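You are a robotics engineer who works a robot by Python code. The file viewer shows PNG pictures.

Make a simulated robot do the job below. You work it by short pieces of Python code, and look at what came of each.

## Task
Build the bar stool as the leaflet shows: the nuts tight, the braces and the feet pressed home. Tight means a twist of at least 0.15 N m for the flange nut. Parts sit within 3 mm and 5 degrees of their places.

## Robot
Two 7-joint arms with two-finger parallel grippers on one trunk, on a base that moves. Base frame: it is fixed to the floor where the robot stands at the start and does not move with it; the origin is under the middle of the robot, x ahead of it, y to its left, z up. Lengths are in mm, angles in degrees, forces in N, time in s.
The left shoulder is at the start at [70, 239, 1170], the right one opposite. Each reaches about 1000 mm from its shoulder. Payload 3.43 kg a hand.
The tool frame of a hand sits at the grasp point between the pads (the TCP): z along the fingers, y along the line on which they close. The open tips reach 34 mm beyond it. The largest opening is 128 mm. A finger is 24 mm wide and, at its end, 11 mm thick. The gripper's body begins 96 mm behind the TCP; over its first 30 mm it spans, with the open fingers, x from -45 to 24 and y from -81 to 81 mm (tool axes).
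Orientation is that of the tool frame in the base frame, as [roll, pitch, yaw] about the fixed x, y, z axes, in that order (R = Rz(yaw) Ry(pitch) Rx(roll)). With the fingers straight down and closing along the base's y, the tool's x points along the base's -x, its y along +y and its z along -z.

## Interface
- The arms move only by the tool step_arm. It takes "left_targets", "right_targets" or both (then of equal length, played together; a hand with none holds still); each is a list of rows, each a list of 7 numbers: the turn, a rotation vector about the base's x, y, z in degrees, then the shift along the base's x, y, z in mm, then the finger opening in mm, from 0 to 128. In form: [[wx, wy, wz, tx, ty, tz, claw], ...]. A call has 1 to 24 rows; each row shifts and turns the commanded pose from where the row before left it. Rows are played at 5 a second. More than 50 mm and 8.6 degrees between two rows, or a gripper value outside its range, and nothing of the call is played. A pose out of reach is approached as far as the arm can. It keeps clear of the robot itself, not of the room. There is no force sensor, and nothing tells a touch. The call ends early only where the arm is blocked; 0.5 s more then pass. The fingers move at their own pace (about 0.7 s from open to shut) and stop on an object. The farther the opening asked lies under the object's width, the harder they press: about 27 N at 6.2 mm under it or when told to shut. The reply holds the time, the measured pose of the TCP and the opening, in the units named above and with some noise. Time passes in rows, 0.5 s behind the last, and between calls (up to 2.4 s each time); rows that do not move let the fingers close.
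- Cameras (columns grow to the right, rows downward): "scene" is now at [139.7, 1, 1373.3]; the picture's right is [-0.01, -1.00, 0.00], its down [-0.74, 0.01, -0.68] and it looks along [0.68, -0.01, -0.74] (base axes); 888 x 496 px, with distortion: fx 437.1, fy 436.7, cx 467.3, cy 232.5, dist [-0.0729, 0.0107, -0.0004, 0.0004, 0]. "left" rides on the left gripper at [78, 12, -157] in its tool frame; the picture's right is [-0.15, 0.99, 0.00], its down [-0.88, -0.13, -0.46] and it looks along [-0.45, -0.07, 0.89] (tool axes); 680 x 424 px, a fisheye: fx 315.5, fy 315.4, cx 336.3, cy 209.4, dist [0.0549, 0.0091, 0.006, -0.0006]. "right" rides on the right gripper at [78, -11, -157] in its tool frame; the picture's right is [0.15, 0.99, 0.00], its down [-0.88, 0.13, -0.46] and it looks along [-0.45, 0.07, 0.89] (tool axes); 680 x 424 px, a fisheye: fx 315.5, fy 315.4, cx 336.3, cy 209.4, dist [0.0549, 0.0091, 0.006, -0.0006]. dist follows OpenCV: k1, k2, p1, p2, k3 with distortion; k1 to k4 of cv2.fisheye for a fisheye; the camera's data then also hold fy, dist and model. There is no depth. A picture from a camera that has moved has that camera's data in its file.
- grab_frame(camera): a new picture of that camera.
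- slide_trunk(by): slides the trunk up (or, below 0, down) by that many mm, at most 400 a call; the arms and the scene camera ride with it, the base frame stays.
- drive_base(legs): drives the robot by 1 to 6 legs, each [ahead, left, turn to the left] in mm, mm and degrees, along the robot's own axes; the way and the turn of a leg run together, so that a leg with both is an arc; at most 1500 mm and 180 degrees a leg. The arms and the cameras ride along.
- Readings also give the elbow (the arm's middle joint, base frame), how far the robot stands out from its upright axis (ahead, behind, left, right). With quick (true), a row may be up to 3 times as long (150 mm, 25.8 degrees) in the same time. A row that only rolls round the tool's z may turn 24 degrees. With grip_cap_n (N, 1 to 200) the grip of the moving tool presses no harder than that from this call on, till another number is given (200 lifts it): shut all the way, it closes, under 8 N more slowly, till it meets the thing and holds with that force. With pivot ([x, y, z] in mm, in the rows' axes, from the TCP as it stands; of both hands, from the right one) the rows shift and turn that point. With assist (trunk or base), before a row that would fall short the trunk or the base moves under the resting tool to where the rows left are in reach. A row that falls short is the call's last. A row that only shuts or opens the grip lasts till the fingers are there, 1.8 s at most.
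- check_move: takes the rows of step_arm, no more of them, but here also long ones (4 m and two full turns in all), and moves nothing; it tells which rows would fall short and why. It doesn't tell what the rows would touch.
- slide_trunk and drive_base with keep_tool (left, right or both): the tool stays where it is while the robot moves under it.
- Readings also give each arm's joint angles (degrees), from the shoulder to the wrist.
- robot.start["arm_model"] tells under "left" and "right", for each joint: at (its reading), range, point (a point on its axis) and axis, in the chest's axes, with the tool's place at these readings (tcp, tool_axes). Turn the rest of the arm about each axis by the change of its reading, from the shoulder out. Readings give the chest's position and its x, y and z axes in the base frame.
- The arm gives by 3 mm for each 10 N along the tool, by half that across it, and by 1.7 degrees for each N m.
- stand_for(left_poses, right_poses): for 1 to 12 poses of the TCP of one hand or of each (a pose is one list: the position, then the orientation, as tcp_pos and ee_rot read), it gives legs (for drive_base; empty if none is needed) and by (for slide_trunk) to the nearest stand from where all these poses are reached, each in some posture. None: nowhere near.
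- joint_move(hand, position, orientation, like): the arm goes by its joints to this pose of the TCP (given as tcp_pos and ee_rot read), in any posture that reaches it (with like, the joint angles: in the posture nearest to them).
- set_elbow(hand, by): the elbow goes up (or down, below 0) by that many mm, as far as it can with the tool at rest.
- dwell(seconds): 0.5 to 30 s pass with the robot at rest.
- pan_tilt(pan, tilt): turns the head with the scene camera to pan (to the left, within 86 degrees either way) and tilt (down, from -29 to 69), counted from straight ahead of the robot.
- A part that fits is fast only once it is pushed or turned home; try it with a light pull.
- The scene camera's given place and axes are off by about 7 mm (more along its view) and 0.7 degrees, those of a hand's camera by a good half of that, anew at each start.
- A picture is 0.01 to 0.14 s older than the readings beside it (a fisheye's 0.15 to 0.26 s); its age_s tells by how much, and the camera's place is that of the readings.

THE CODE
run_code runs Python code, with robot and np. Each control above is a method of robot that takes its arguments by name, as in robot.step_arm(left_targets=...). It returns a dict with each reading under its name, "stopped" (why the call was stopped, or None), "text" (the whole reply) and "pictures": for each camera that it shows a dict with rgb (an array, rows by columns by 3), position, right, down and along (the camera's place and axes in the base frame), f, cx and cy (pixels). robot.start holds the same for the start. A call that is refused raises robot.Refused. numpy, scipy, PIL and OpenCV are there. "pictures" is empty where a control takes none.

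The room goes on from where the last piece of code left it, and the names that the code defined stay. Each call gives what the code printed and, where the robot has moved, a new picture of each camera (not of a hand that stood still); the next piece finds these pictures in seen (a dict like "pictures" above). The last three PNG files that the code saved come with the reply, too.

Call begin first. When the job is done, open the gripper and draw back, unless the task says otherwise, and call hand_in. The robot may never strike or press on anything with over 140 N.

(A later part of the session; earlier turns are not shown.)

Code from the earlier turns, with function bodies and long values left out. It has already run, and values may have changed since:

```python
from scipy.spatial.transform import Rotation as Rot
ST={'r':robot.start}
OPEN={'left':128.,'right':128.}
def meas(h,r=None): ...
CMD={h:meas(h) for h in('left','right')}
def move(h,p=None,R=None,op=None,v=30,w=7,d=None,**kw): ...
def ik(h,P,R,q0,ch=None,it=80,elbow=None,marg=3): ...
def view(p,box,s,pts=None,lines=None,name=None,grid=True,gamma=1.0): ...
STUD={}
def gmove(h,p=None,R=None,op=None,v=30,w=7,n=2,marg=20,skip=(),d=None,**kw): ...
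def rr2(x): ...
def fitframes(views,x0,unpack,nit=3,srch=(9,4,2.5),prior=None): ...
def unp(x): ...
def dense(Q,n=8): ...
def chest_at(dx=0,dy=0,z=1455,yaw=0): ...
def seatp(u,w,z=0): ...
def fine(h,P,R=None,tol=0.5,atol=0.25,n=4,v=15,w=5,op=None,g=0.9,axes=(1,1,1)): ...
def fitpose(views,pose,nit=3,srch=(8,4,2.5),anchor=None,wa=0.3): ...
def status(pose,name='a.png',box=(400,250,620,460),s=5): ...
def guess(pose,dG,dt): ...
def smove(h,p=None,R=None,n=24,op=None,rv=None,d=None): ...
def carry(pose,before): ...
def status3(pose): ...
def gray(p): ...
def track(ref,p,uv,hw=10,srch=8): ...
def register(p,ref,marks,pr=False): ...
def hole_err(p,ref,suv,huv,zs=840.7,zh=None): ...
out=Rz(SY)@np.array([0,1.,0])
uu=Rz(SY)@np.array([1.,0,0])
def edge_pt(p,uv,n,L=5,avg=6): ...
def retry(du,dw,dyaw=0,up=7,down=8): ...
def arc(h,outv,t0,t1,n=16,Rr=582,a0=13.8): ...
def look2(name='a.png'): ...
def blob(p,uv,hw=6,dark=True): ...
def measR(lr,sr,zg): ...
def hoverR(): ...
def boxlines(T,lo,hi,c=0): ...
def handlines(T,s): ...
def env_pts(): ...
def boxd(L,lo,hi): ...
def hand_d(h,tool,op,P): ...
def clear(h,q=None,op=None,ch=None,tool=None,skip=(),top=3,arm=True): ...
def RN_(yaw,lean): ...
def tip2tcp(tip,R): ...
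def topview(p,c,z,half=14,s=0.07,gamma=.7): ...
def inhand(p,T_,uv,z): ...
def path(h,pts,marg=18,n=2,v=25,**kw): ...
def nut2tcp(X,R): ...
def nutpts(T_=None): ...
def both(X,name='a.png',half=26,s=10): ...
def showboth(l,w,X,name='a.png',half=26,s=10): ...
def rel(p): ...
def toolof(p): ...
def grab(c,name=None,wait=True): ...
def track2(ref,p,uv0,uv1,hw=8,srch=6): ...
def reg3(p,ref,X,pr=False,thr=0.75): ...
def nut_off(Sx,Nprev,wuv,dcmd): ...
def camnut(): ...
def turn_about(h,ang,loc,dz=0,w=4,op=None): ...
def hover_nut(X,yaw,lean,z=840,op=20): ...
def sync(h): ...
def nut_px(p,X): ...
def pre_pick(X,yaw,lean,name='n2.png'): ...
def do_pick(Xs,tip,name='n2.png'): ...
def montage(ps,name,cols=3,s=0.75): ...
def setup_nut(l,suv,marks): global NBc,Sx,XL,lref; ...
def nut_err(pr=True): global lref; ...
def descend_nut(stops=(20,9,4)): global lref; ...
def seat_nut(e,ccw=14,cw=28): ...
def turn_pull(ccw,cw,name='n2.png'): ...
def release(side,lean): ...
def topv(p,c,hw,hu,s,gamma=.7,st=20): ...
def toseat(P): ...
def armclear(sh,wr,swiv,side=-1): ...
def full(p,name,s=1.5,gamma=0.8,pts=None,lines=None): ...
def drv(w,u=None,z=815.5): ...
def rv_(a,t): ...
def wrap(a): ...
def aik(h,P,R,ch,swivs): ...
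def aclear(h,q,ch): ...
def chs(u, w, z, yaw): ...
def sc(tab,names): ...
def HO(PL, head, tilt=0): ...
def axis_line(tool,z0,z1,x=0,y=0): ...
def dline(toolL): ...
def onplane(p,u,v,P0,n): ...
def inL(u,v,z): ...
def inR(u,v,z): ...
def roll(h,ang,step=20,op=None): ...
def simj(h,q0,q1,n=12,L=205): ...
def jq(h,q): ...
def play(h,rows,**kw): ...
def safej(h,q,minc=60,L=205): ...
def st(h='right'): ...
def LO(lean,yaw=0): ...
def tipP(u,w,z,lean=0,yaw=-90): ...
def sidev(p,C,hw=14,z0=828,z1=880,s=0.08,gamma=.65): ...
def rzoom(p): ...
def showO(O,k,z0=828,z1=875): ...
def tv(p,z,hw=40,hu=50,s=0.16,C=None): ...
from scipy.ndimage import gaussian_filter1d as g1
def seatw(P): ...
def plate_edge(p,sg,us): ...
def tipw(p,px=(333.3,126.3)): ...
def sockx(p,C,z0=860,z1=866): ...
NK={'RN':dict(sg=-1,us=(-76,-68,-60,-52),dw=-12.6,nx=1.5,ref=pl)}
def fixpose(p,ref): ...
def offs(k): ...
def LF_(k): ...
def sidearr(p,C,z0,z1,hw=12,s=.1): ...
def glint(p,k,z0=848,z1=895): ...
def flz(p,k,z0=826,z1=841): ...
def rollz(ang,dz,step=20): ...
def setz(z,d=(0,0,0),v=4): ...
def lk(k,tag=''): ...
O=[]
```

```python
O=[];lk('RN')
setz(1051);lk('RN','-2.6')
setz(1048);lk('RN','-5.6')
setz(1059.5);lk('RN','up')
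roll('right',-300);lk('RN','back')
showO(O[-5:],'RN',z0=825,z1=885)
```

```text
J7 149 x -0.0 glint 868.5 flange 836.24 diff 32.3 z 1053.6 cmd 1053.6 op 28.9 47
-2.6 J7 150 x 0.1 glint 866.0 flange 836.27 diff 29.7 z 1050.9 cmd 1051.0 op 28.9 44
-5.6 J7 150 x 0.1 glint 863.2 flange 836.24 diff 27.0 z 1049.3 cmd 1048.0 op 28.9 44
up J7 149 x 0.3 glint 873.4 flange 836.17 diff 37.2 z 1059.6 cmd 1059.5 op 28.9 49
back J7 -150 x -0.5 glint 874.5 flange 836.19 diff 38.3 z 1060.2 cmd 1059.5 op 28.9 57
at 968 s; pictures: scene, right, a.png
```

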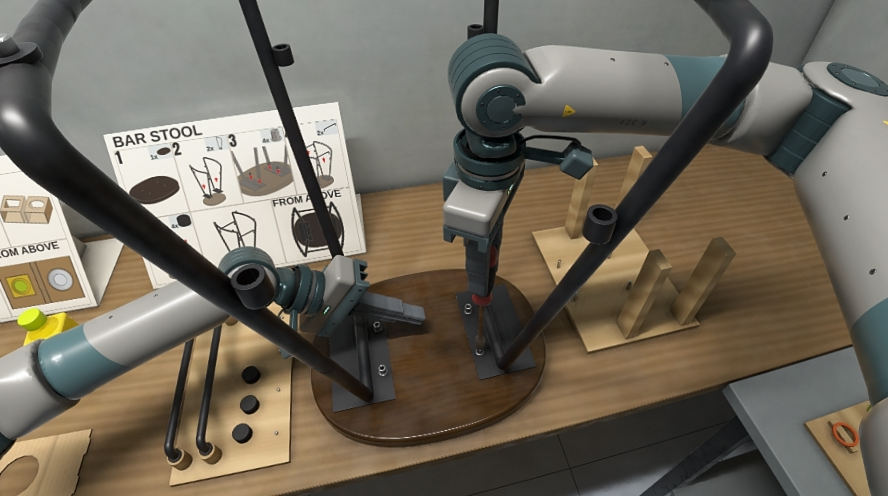

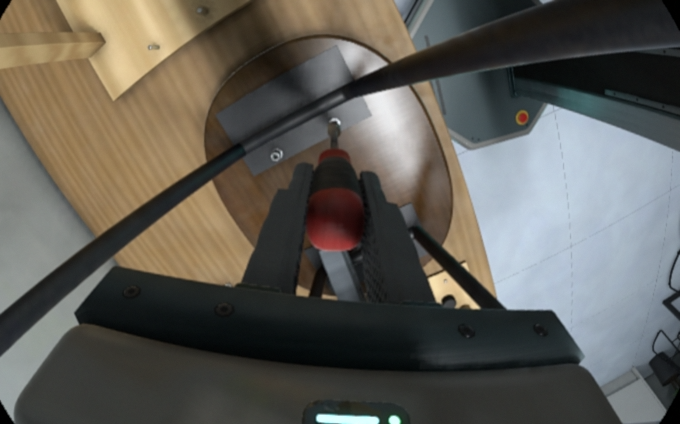

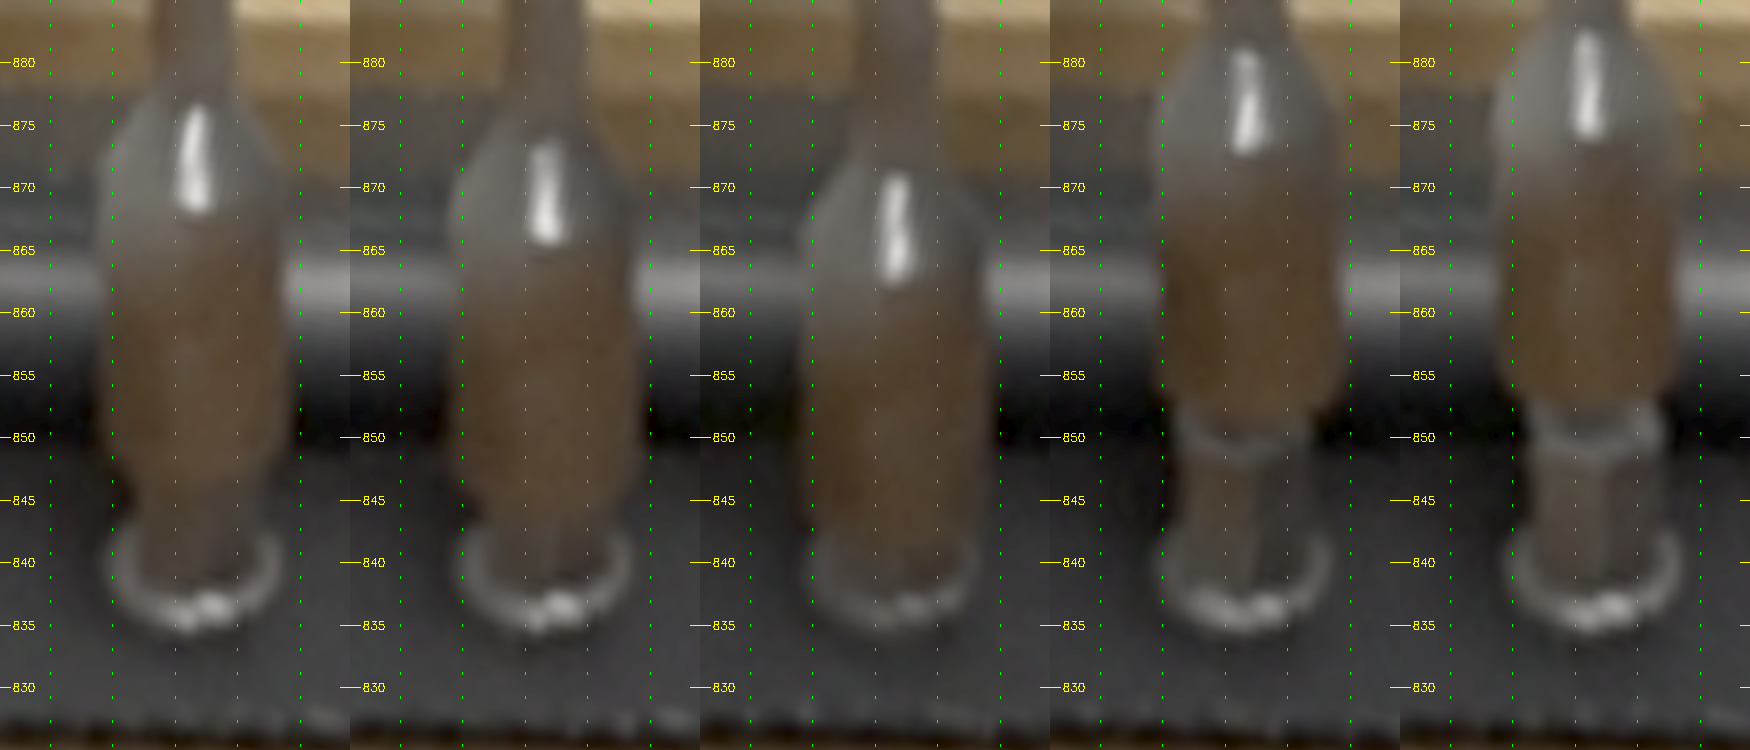

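```python
NK['RN'].update(zc=1056.2,fc=837.0,dc=34.0)
def zc(k,f): return NK[k]['zc']+(f-NK[k]['fc'])
SPAN=302
def stroke(k,f,verbose=False):
    setz(zc(k,f)-2.6);g,f0=lk(k,' down')
    roll('right',SPAN)
    if ST['r']['stopped']: return None
    g,f1=lk(k,' turn');e=g[1]-f1<NK[k]['dc']-1.1
    setz(zc(k,f1)+4)
    roll('right',-SPAN)
    if ST['r']['stopped']: return None
    print('stroke: nut down %.2f  now %.2f engaged %s'%(f0-f1,f1,e))
    return f1
O=[];f=836.2
for i in range(4):
    f1=stroke('RN',f)
    if f1 is None or f-f1<0.3: break
    f=f1
lk('RN');showO(O[-5:],'RN',z0=825,z1=885)
```

```text
down J7 -150 x -1.0 glint 870.2 flange 836.25 diff 34.0 z 1055.0 cmd 1052.8 op 28.9 58
 turn J7 152 x -0.7 glint 868.9 flange 835.05 diff 33.9 z 1054.3 cmd 1052.8 op 28.9 45
stroke: nut down 1.20  now 835.05 engaged False
 down J7 -150 x -0.7 glint 869.7 flange 835.34 diff 34.4 z 1054.2 cmd 1051.6 op 28.9 56
 turn J7 151 x -0.5 glint 868.5 flange 834.54 diff 34.0 z 1054.1 cmd 1051.6 op 28.9 46
stroke: nut down 0.80  now 834.54 engaged False
 down J7 -150 x 0.1 glint 868.6 flange 834.70 diff 33.9 z 1053.4 cmd 1051.1 op 28.9 57
 turn J7 152 x 0.2 glint 867.4 flange 833.72 diff 33.7 z 1052.2 cmd 1051.1 op 28.9 46
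stroke: nut down 0.99  now 833.72 engaged False
 down J7 -150 x -0.2 glint 867.5 flange 833.78 diff 33.7 z 1052.8 cmd 1050.3 op 28.9 57
 turn J7 152 x -0.0 glint 865.0 flange 833.21 diff 31.8 z 1050.7 cmd 1050.3 op 28.9 46
stroke: nut down 0.56  now 833.21 engaged True
 J7 -150 x 0.1 glint 871.7 flange 833.21 diff 38.5 z 1056.2 cmd 1056.4 op 28.9 57
at 1009 s; pictures: scene, right, a.png
```

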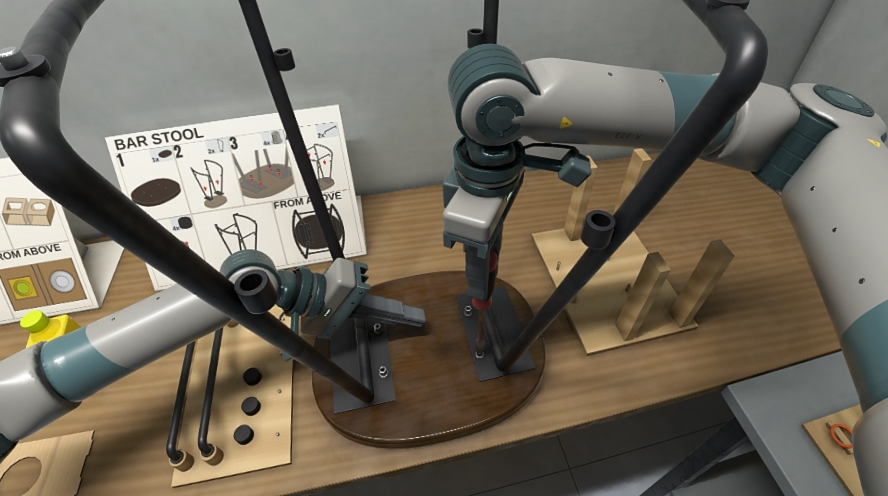

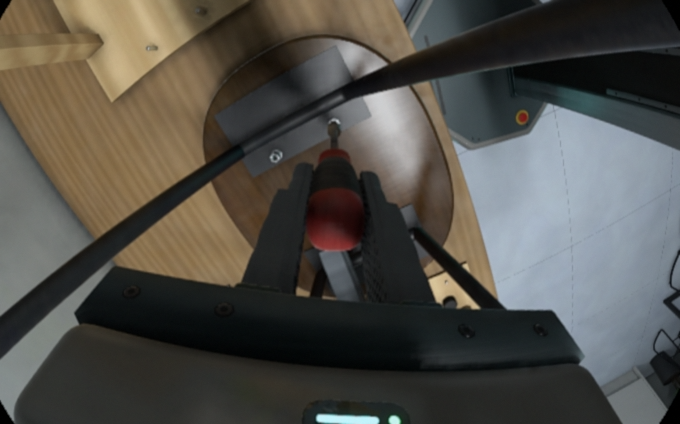

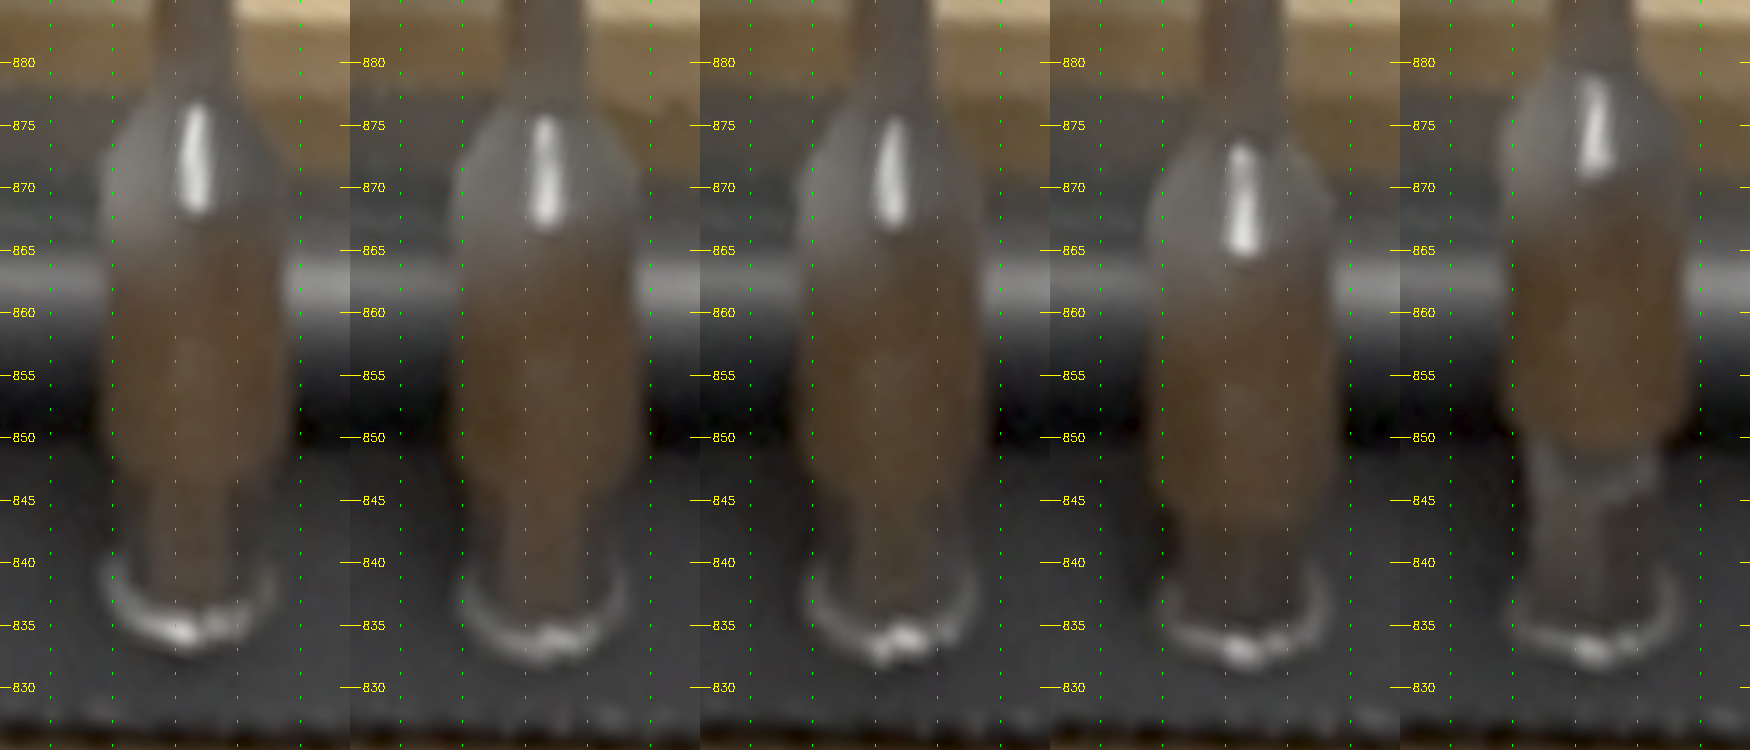

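```python
HZ=[]
def yawlag():
    Rm=meas('right')[1];return -np.degrees(Rot.from_matrix(CMD['right'][1].T@Rm).as_rotvec()[2])
def hz(p): return view(p,(295,140,375,260),4,gamma=.6,grid=False)
def careful(k,f,step=30,deep=6.0):
    """one stroke in steps; stops at the first sign of the handle turning in the grip"""
    op0=ST['r']['right_opening'];setz(zc(k,f)-2.6);g,f=lk(k,' down');eng=False;done=0;fs=[f]
    while done<SPAN-1:
        if not eng and g[1]-f<NK[k]['dc']-1.1:
            setz(zc(k,f)-deep);g,f=lk(k,' deep');eng=g[1]-f<NK[k]['dc']-3.5
        a=min(step,SPAN-done);roll('right',a,step=10);done+=a
        g,f=lk(k,' %d lag %.1f'%(done,yawlag()));fs.append(f)
        if ST['r']['stopped'] or ST['r']['right_opening']>op0+0.25 or yawlag()>1.3: print('RESISTS');return f,True
    setz(zc(k,f)+4);roll('right',-SPAN);return f,False
st();O=[];H0=grab('right')
f=stroke('RN',833.2)
f,t=careful('RN',f,step=38)
st();showO(O[-5:],'RN',z0=825,z1=885);montage([hz(H0),hz(grab('right'))],'b.png',2,1)
```

```text
J [  85   26  -80  119  -90   99 -150] elb [ 620 -401 1240] tcp [638.7, -63.4, 1056.2] [179.8, -0.1, -116.9] ch 1266.8
 down J7 -150 x 0.0 glint 863.9 flange 833.21 diff 30.7 z 1050.0 cmd 1049.8 op 28.9 56
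 turn J7 152 x -0.1 glint 864.0 flange 832.77 diff 31.2 z 1049.8 cmd 1049.8 op 29.0 45
stroke: nut down 0.44  now 832.77 engaged True
 down J7 -150 x -0.0 glint 864.7 flange 832.64 diff 32.1 z 1049.3 cmd 1049.4 op 29.0 56
 deep J7 -150 x -0.0 glint 860.3 flange 832.66 diff 27.6 z 1045.0 cmd 1045.8 op 29.0 55
 38 lag 0.7 J7 -112 x 0.0 glint 860.2 flange 832.50 diff 27.7 z 1044.8 cmd 1045.8 op 29.1 24
 76 lag 0.5 J7 -74 x -0.1 glint 860.2 flange 832.76 diff 27.4 z 1045.7 cmd 1045.8 op 32.1 48
RESISTS
J [ 85  26 -80 120 -90  99 -74] elb [ 618 -400 1231] tcp [637.7, -65.1, 1045.7] [179.9, -0.1, 167.6] ch 1261.1
at 1027 s; pictures: scene, right, a.png, b.png
```

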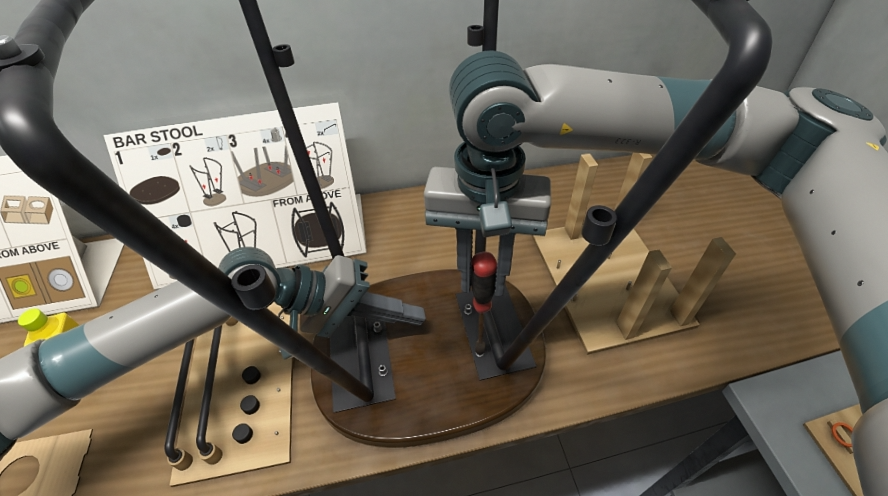

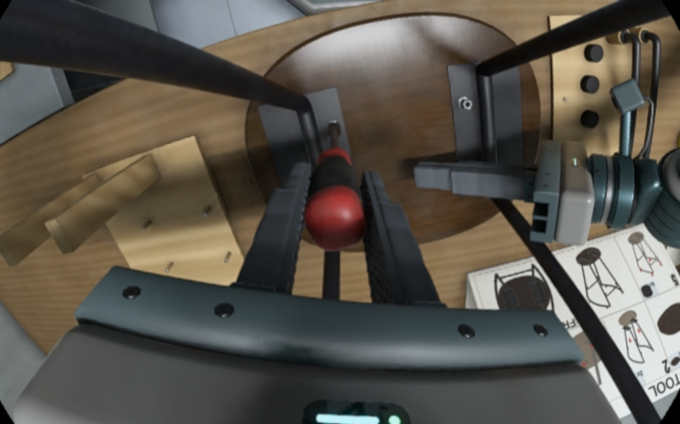

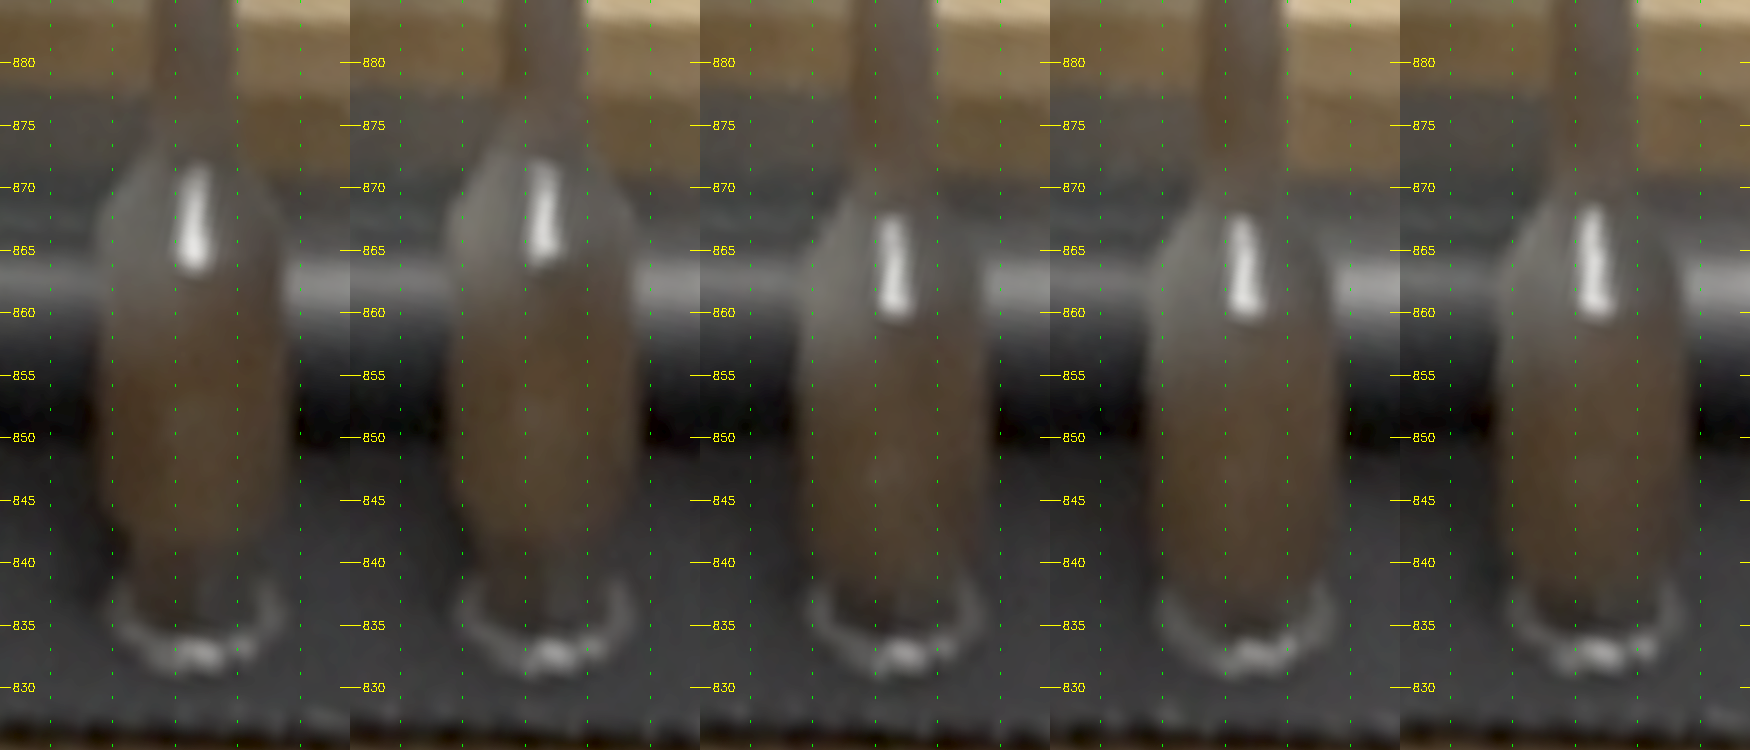

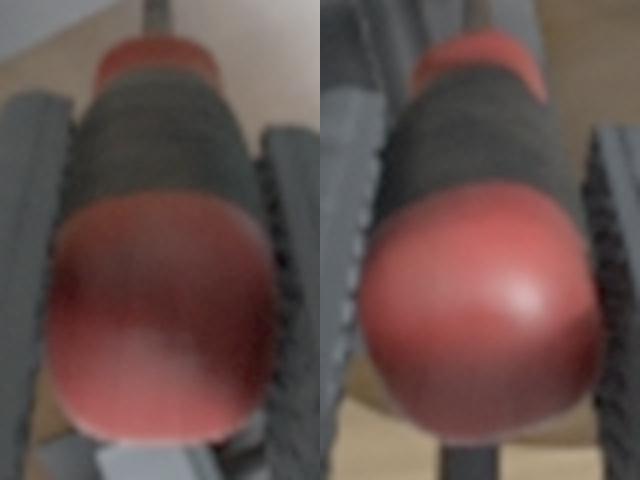

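```python
HZ=[hz(grab('right'))];O=[]
play('right',[[0,0,0,0,0,0,0]]*3,grip_cap_n=8);lk('RN','cap8')
for a in (8,8,5,4):
    roll('right',-a,step=4);lk('RN','back %d'%a);HZ.append(hz(grab('right')))
montage([hz(H0)]+HZ,'b.png',6,1);showO(O[-5:],'RN',z0=825,z1=875)
```

```text
cap8 J7 -73 x -0.1 glint 860.2 flange 832.52 diff 27.7 z 1045.7 cmd 1045.8 op 32.7 48
back 8 J7 -82 x 0.0 glint 861.1 flange 832.54 diff 28.6 z 1046.3 cmd 1045.8 op 32.7 38
back 8 J7 -90 x -0.1 glint 860.6 flange 832.55 diff 28.1 z 1046.3 cmd 1045.8 op 32.1 31
back 5 J7 -95 x -0.1 glint 860.4 flange 832.63 diff 27.8 z 1043.9 cmd 1045.8 op 30.9 25
back 4 J7 -99 x 0.1 glint 860.2 flange 832.53 diff 27.7 z 1043.8 cmd 1045.8 op 29.7 22
at 1036 s; pictures: scene, right, b.png, a.png
```

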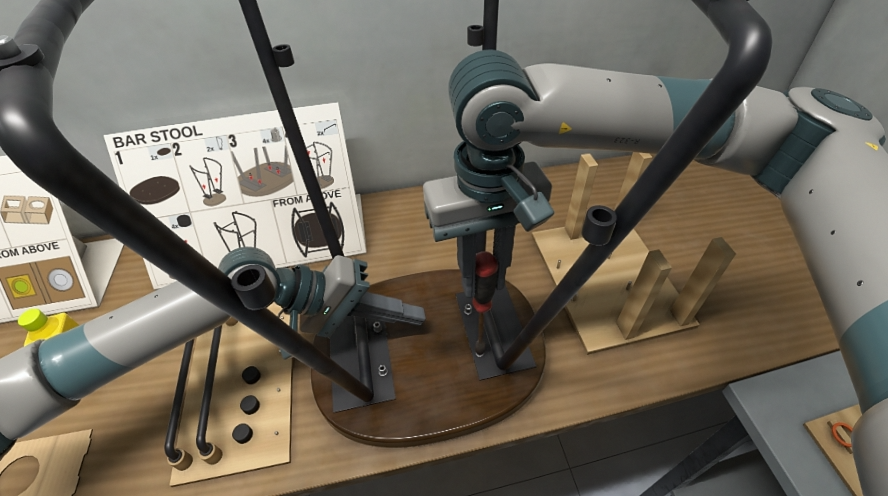

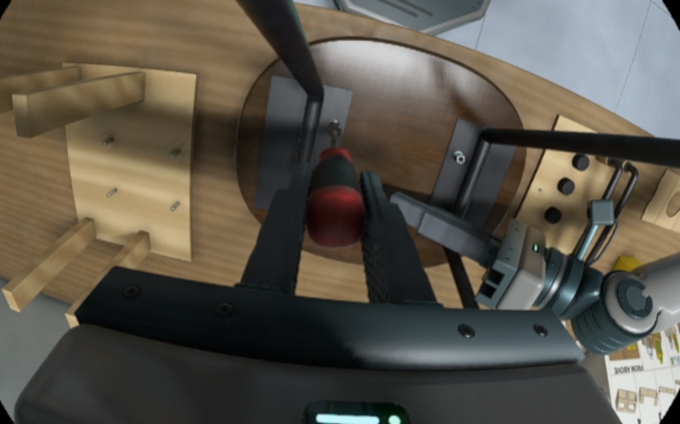

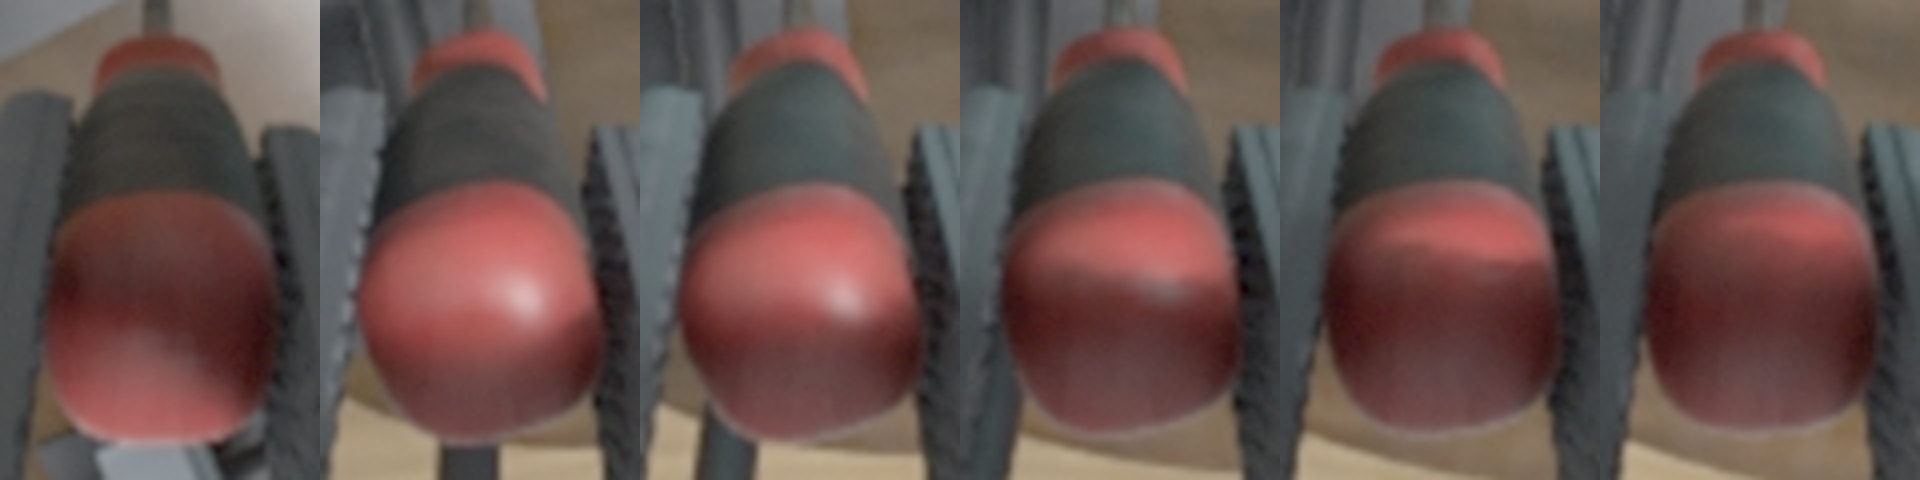

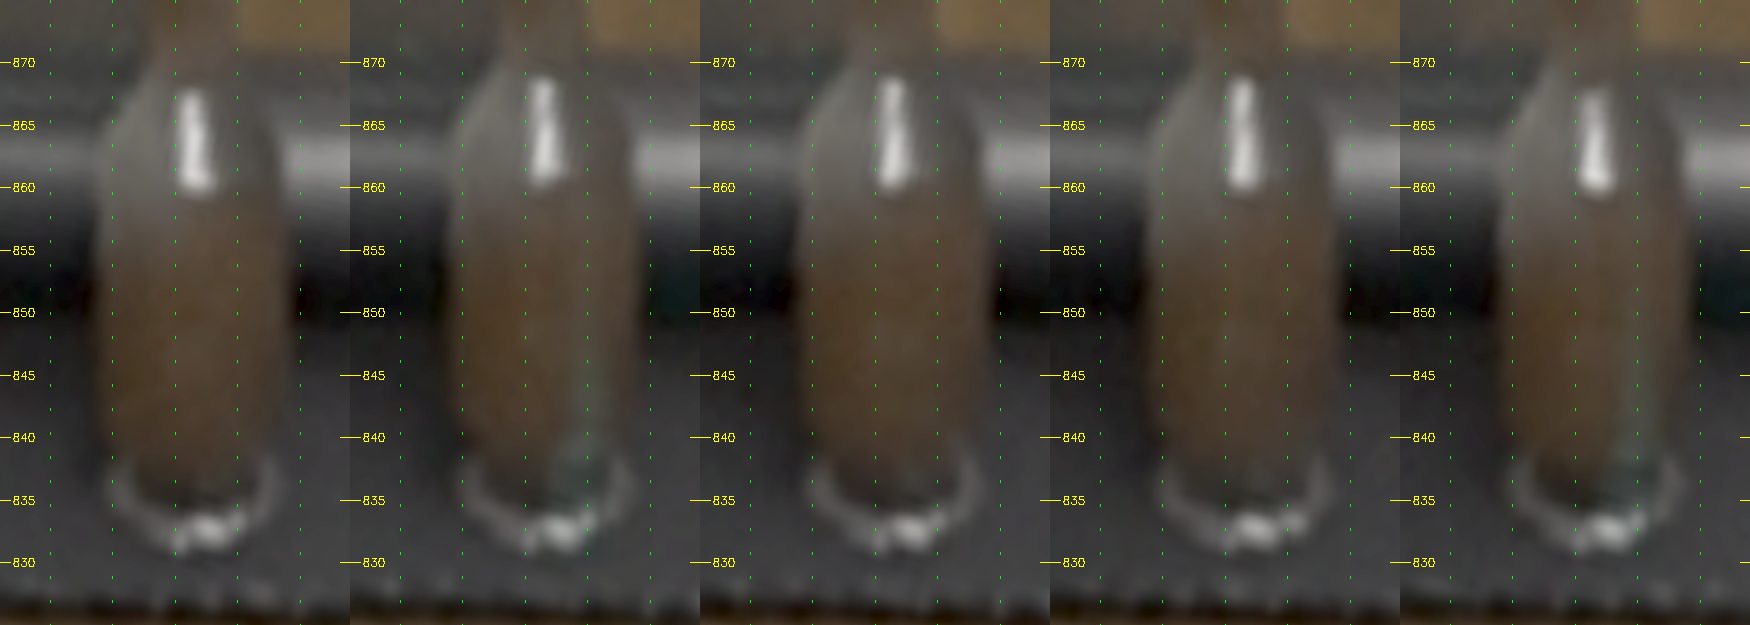

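```python
def finish(k,maxa=40):
    O.clear();play('right',[[0,0,0,0,0,0,0]]*3,grip_cap_n=200);op0=ST['r']['right_opening'];lk(k,'full');t=0
    while t<maxa:
        roll('right',3,step=3);t+=3;lk(k,'+%d lag %.1f'%(t,yawlag()))
        if ST['r']['right_opening']>op0+0.5: break
    else: print('NO RESISTANCE');return False
    for i in range(3):
        roll('right',-3,step=3);lk(k,'-3 lag %.1f'%yawlag())
        if ST['r']['right_opening']<op0+0.15: break
    roll('right',-2,step=2)
    return True
ok=finish('RN')
if ok:
    setz(1061,v=3);lk('RN','up');H1=grab('right');st()
showO(O[:2]+O[-3:],'RN',z0=825,z1=875);montage([view(p,(300,110,370,260),5,gamma=.6) for p in (H0,H1)],'b.png',2,1)
```

```text
full J7 -99 x 0.0 glint 860.2 flange 832.53 diff 27.7 z 1046.9 cmd 1045.8 op 29.3 23
+3 lag 0.1 J7 -96 x -0.2 glint 860.3 flange 832.53 diff 27.8 z 1045.1 cmd 1045.8 op 29.3 25
+6 lag 0.2 J7 -94 x -0.3 glint 860.3 flange 832.57 diff 27.7 z 1046.5 cmd 1045.8 op 29.3 28
+9 lag 0.2 J7 -90 x -0.0 glint 860.2 flange 832.52 diff 27.7 z 1045.2 cmd 1045.8 op 29.3 30
+12 lag 1.6 J7 -88 x -0.0 glint 860.1 flange 832.65 diff 27.4 z 1045.7 cmd 1045.8 op 29.3 34
+15 lag 2.0 J7 -86 x 0.1 glint 860.1 flange 832.73 diff 27.4 z 1045.7 cmd 1045.8 op 29.7 35
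+18 lag 1.7 J7 -82 x 0.0 glint 860.1 flange 832.62 diff 27.5 z 1045.0 cmd 1045.8 op 30.2 38
-3 lag -0.4 J7 -84 x -0.0 glint 860.2 flange 832.77 diff 27.4 z 1045.0 cmd 1045.8 op 30.2 37
-3 lag -0.4 J7 -87 x -0.2 glint 860.6 flange 832.48 diff 28.1 z 1047.1 cmd 1045.8 op 30.2 34
-3 lag 0.1 J7 -90 x 0.1 glint 860.2 flange 832.52 diff 27.7 z 1046.5 cmd 1045.8 op 30.2 32
up J7 -92 x 1.0 glint 876.2 flange 832.47 diff 43.7 z 1063.7 cmd 1061.0 op 30.2 27
J [ 86  26 -78 120 -89 100 -92] elb [ 622 -400 1239] tcp [638.4, -64.7, 1063.7] [179.7, 0.1, -175.1] ch 1261.1
at 1052 s; pictures: scene, right, a.png, b.png
```

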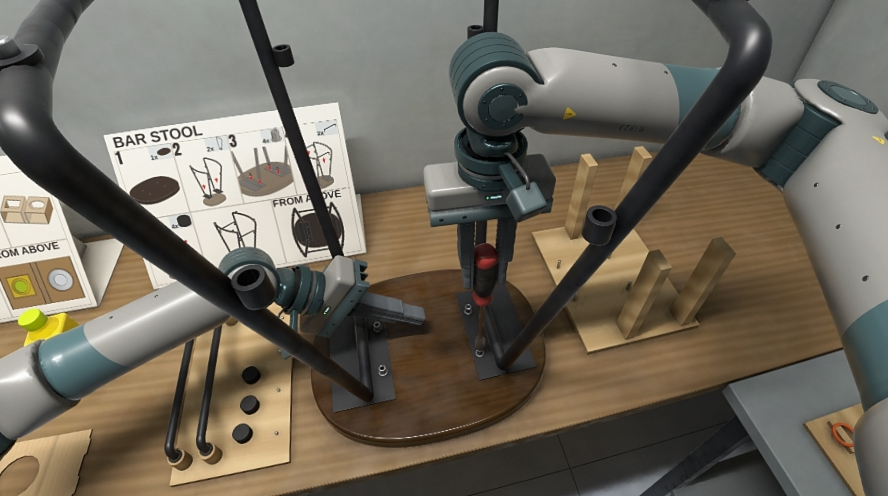

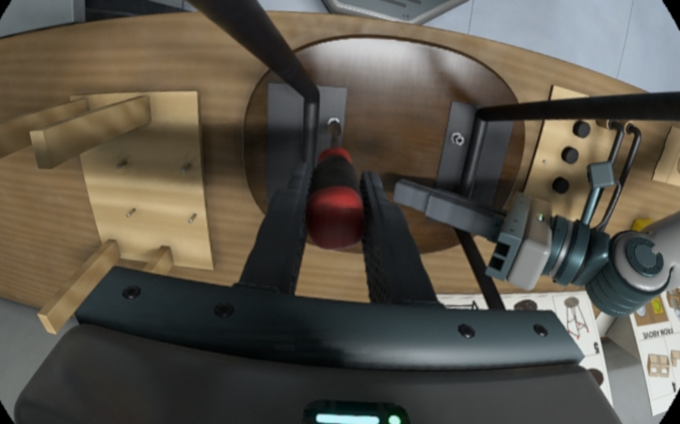

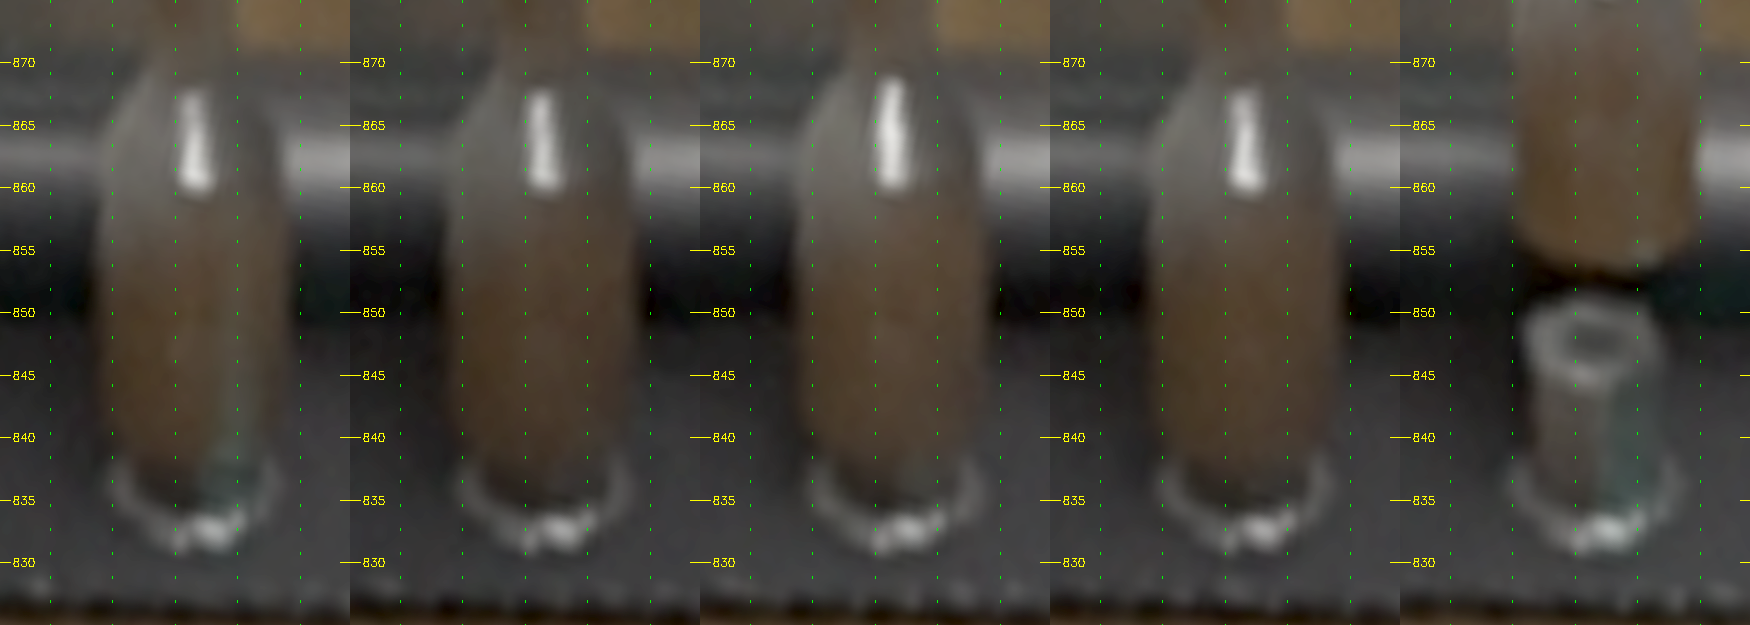

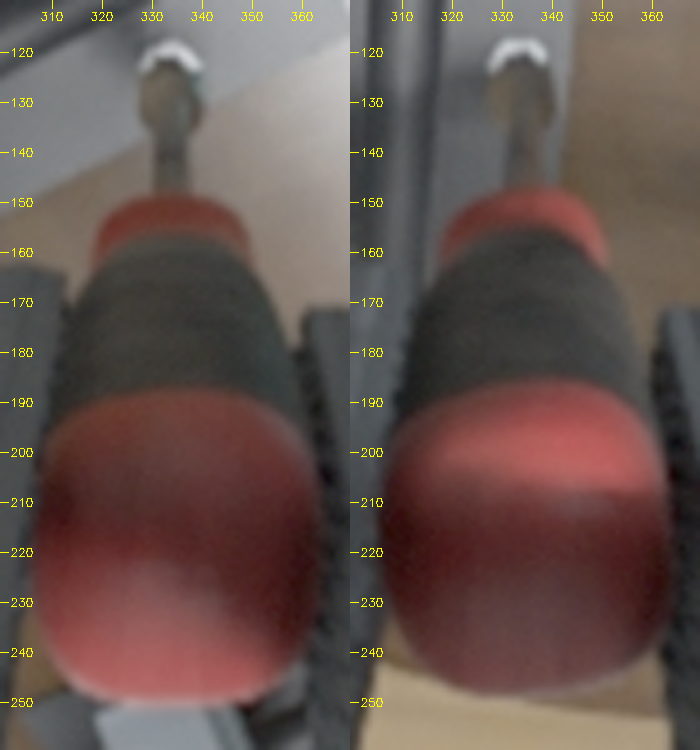

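```python
P,R=CMD['left'];Rn=LO(47);cam=np.array([78,12,-157.]);Pn=P+R@cam-Rn@cam+[0,0,4]
q,e=ik('left',Pn,Rn,ST['r']['left_joint angles']);print(clear('left',q,0,tool=(Pn,Rn)),toseat(Pn).round())
gmove('left',Pn,Rn,v=8,w=2,marg=12)
setz(1067);move('right',d=uu*55,v=12);st()
pl=grab('left');NK['RF']=dict(sg=-1,us=(-76,-68,-60,-52),dw=-12.6,nx=1.5,ref=pl)
pr=grab('right')
montage([sidev(pl,STUD['RF'],z0=825,z1=875),sidev(pl,STUD['RN'],z0=825,z1=875),tv(pr,832.5,C=seatp(20,-77.7,0))],'a.png',3,1)
```

```text
[(19, ('body', 'frame1')), (32, ('cam', 'frame1')), (43, ('flange', 'frame1'))] [25. 38. 57.]
J [  87   24  -79  109  -90  100 -100] elb [ 626 -382 1242] tcp [694.0, -56.0, 1066.9] [179.9, 0.1, -174.7] ch 1261.1
at 1057 s; pictures: scene, right, left, a.png
```

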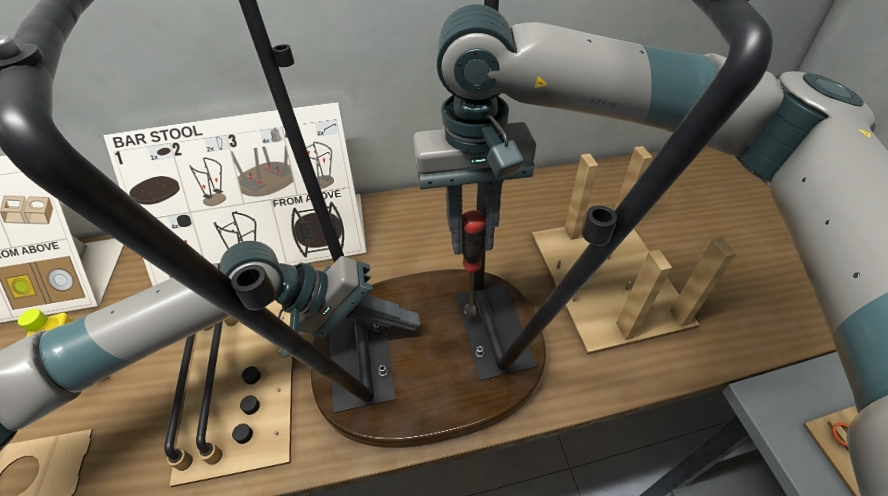

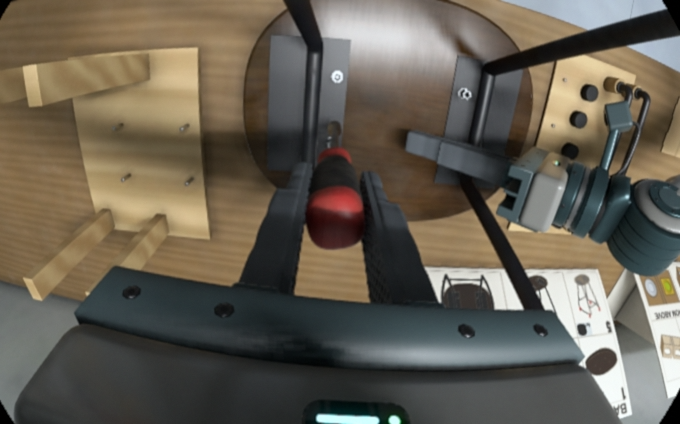

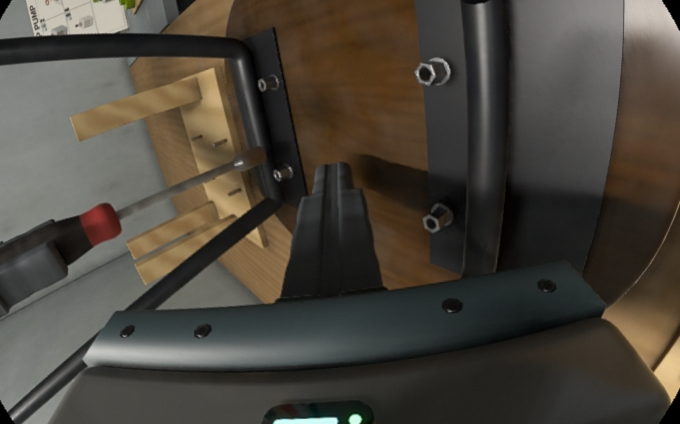

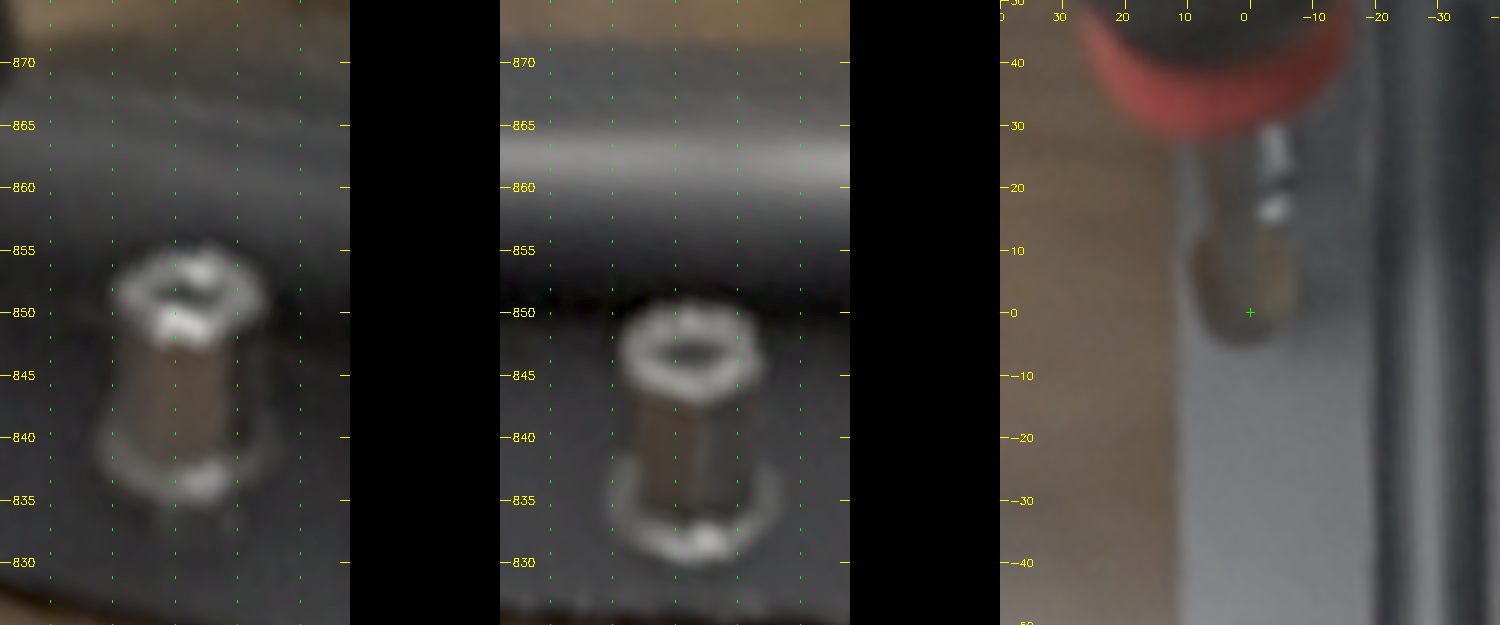

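```python
CRN=CMD['right'][0]-uu*55
NK['RF'].update(nx=1.1,us=(-15,-5,5,15),zc=1056.6,fc=flz(pl,'RF'),dc=34.0);print(NK['RF']['fc'],flz(pl,'RN',825,836))
move('right',d=uu*24.4,v=8);setz(1062);O=[]
for i in range(3):
    du,dw,a,b=offs('RF');O.append((a,b));print(glint(a,'RF'))
    if i<2: move('right',d=(uu*du+out*dw)*0.6+[0,0,-0.7],v=3)
showO(O,'RF',z0=825,z1=890);print(toseat(CMD['right'][0]).round(1),toseat(CRN).round(1),clear('right',skip=('held',)))
```

```text
836.5324430285799 831.5452657098372
du 1.05 dw 1.07 tipz 26.8 tcpz 1060.0 [-65.8 -65.5 -65.5 -65.3]
(np.float64(1.76), np.float64(875.5), np.float64(882.0), 203)
du -0.75 dw -0.59 tipz 25.9 tcpz 1062.2 [-66.6 -66.5 -66.4 -66.3]
(np.float64(-0.22), np.float64(874.8), np.float64(881.3), 188)
du -0.25 dw -0.40 tipz 24.3 tcpz 1060.8 [-65.7 -65.6 -65.6 -65.3]
(np.float64(0.49), np.float64(873.3), np.float64(879.9), 205)
[ 42.2 -80.4 230.3] [-37.4 -80.7 236.7] [(59, ('finger', 'frame2')), (65, ('body', 'frame2')), (65, ('fore', 'frame2'))]
at 1062 s; pictures: scene, right, a.png, b.png
```

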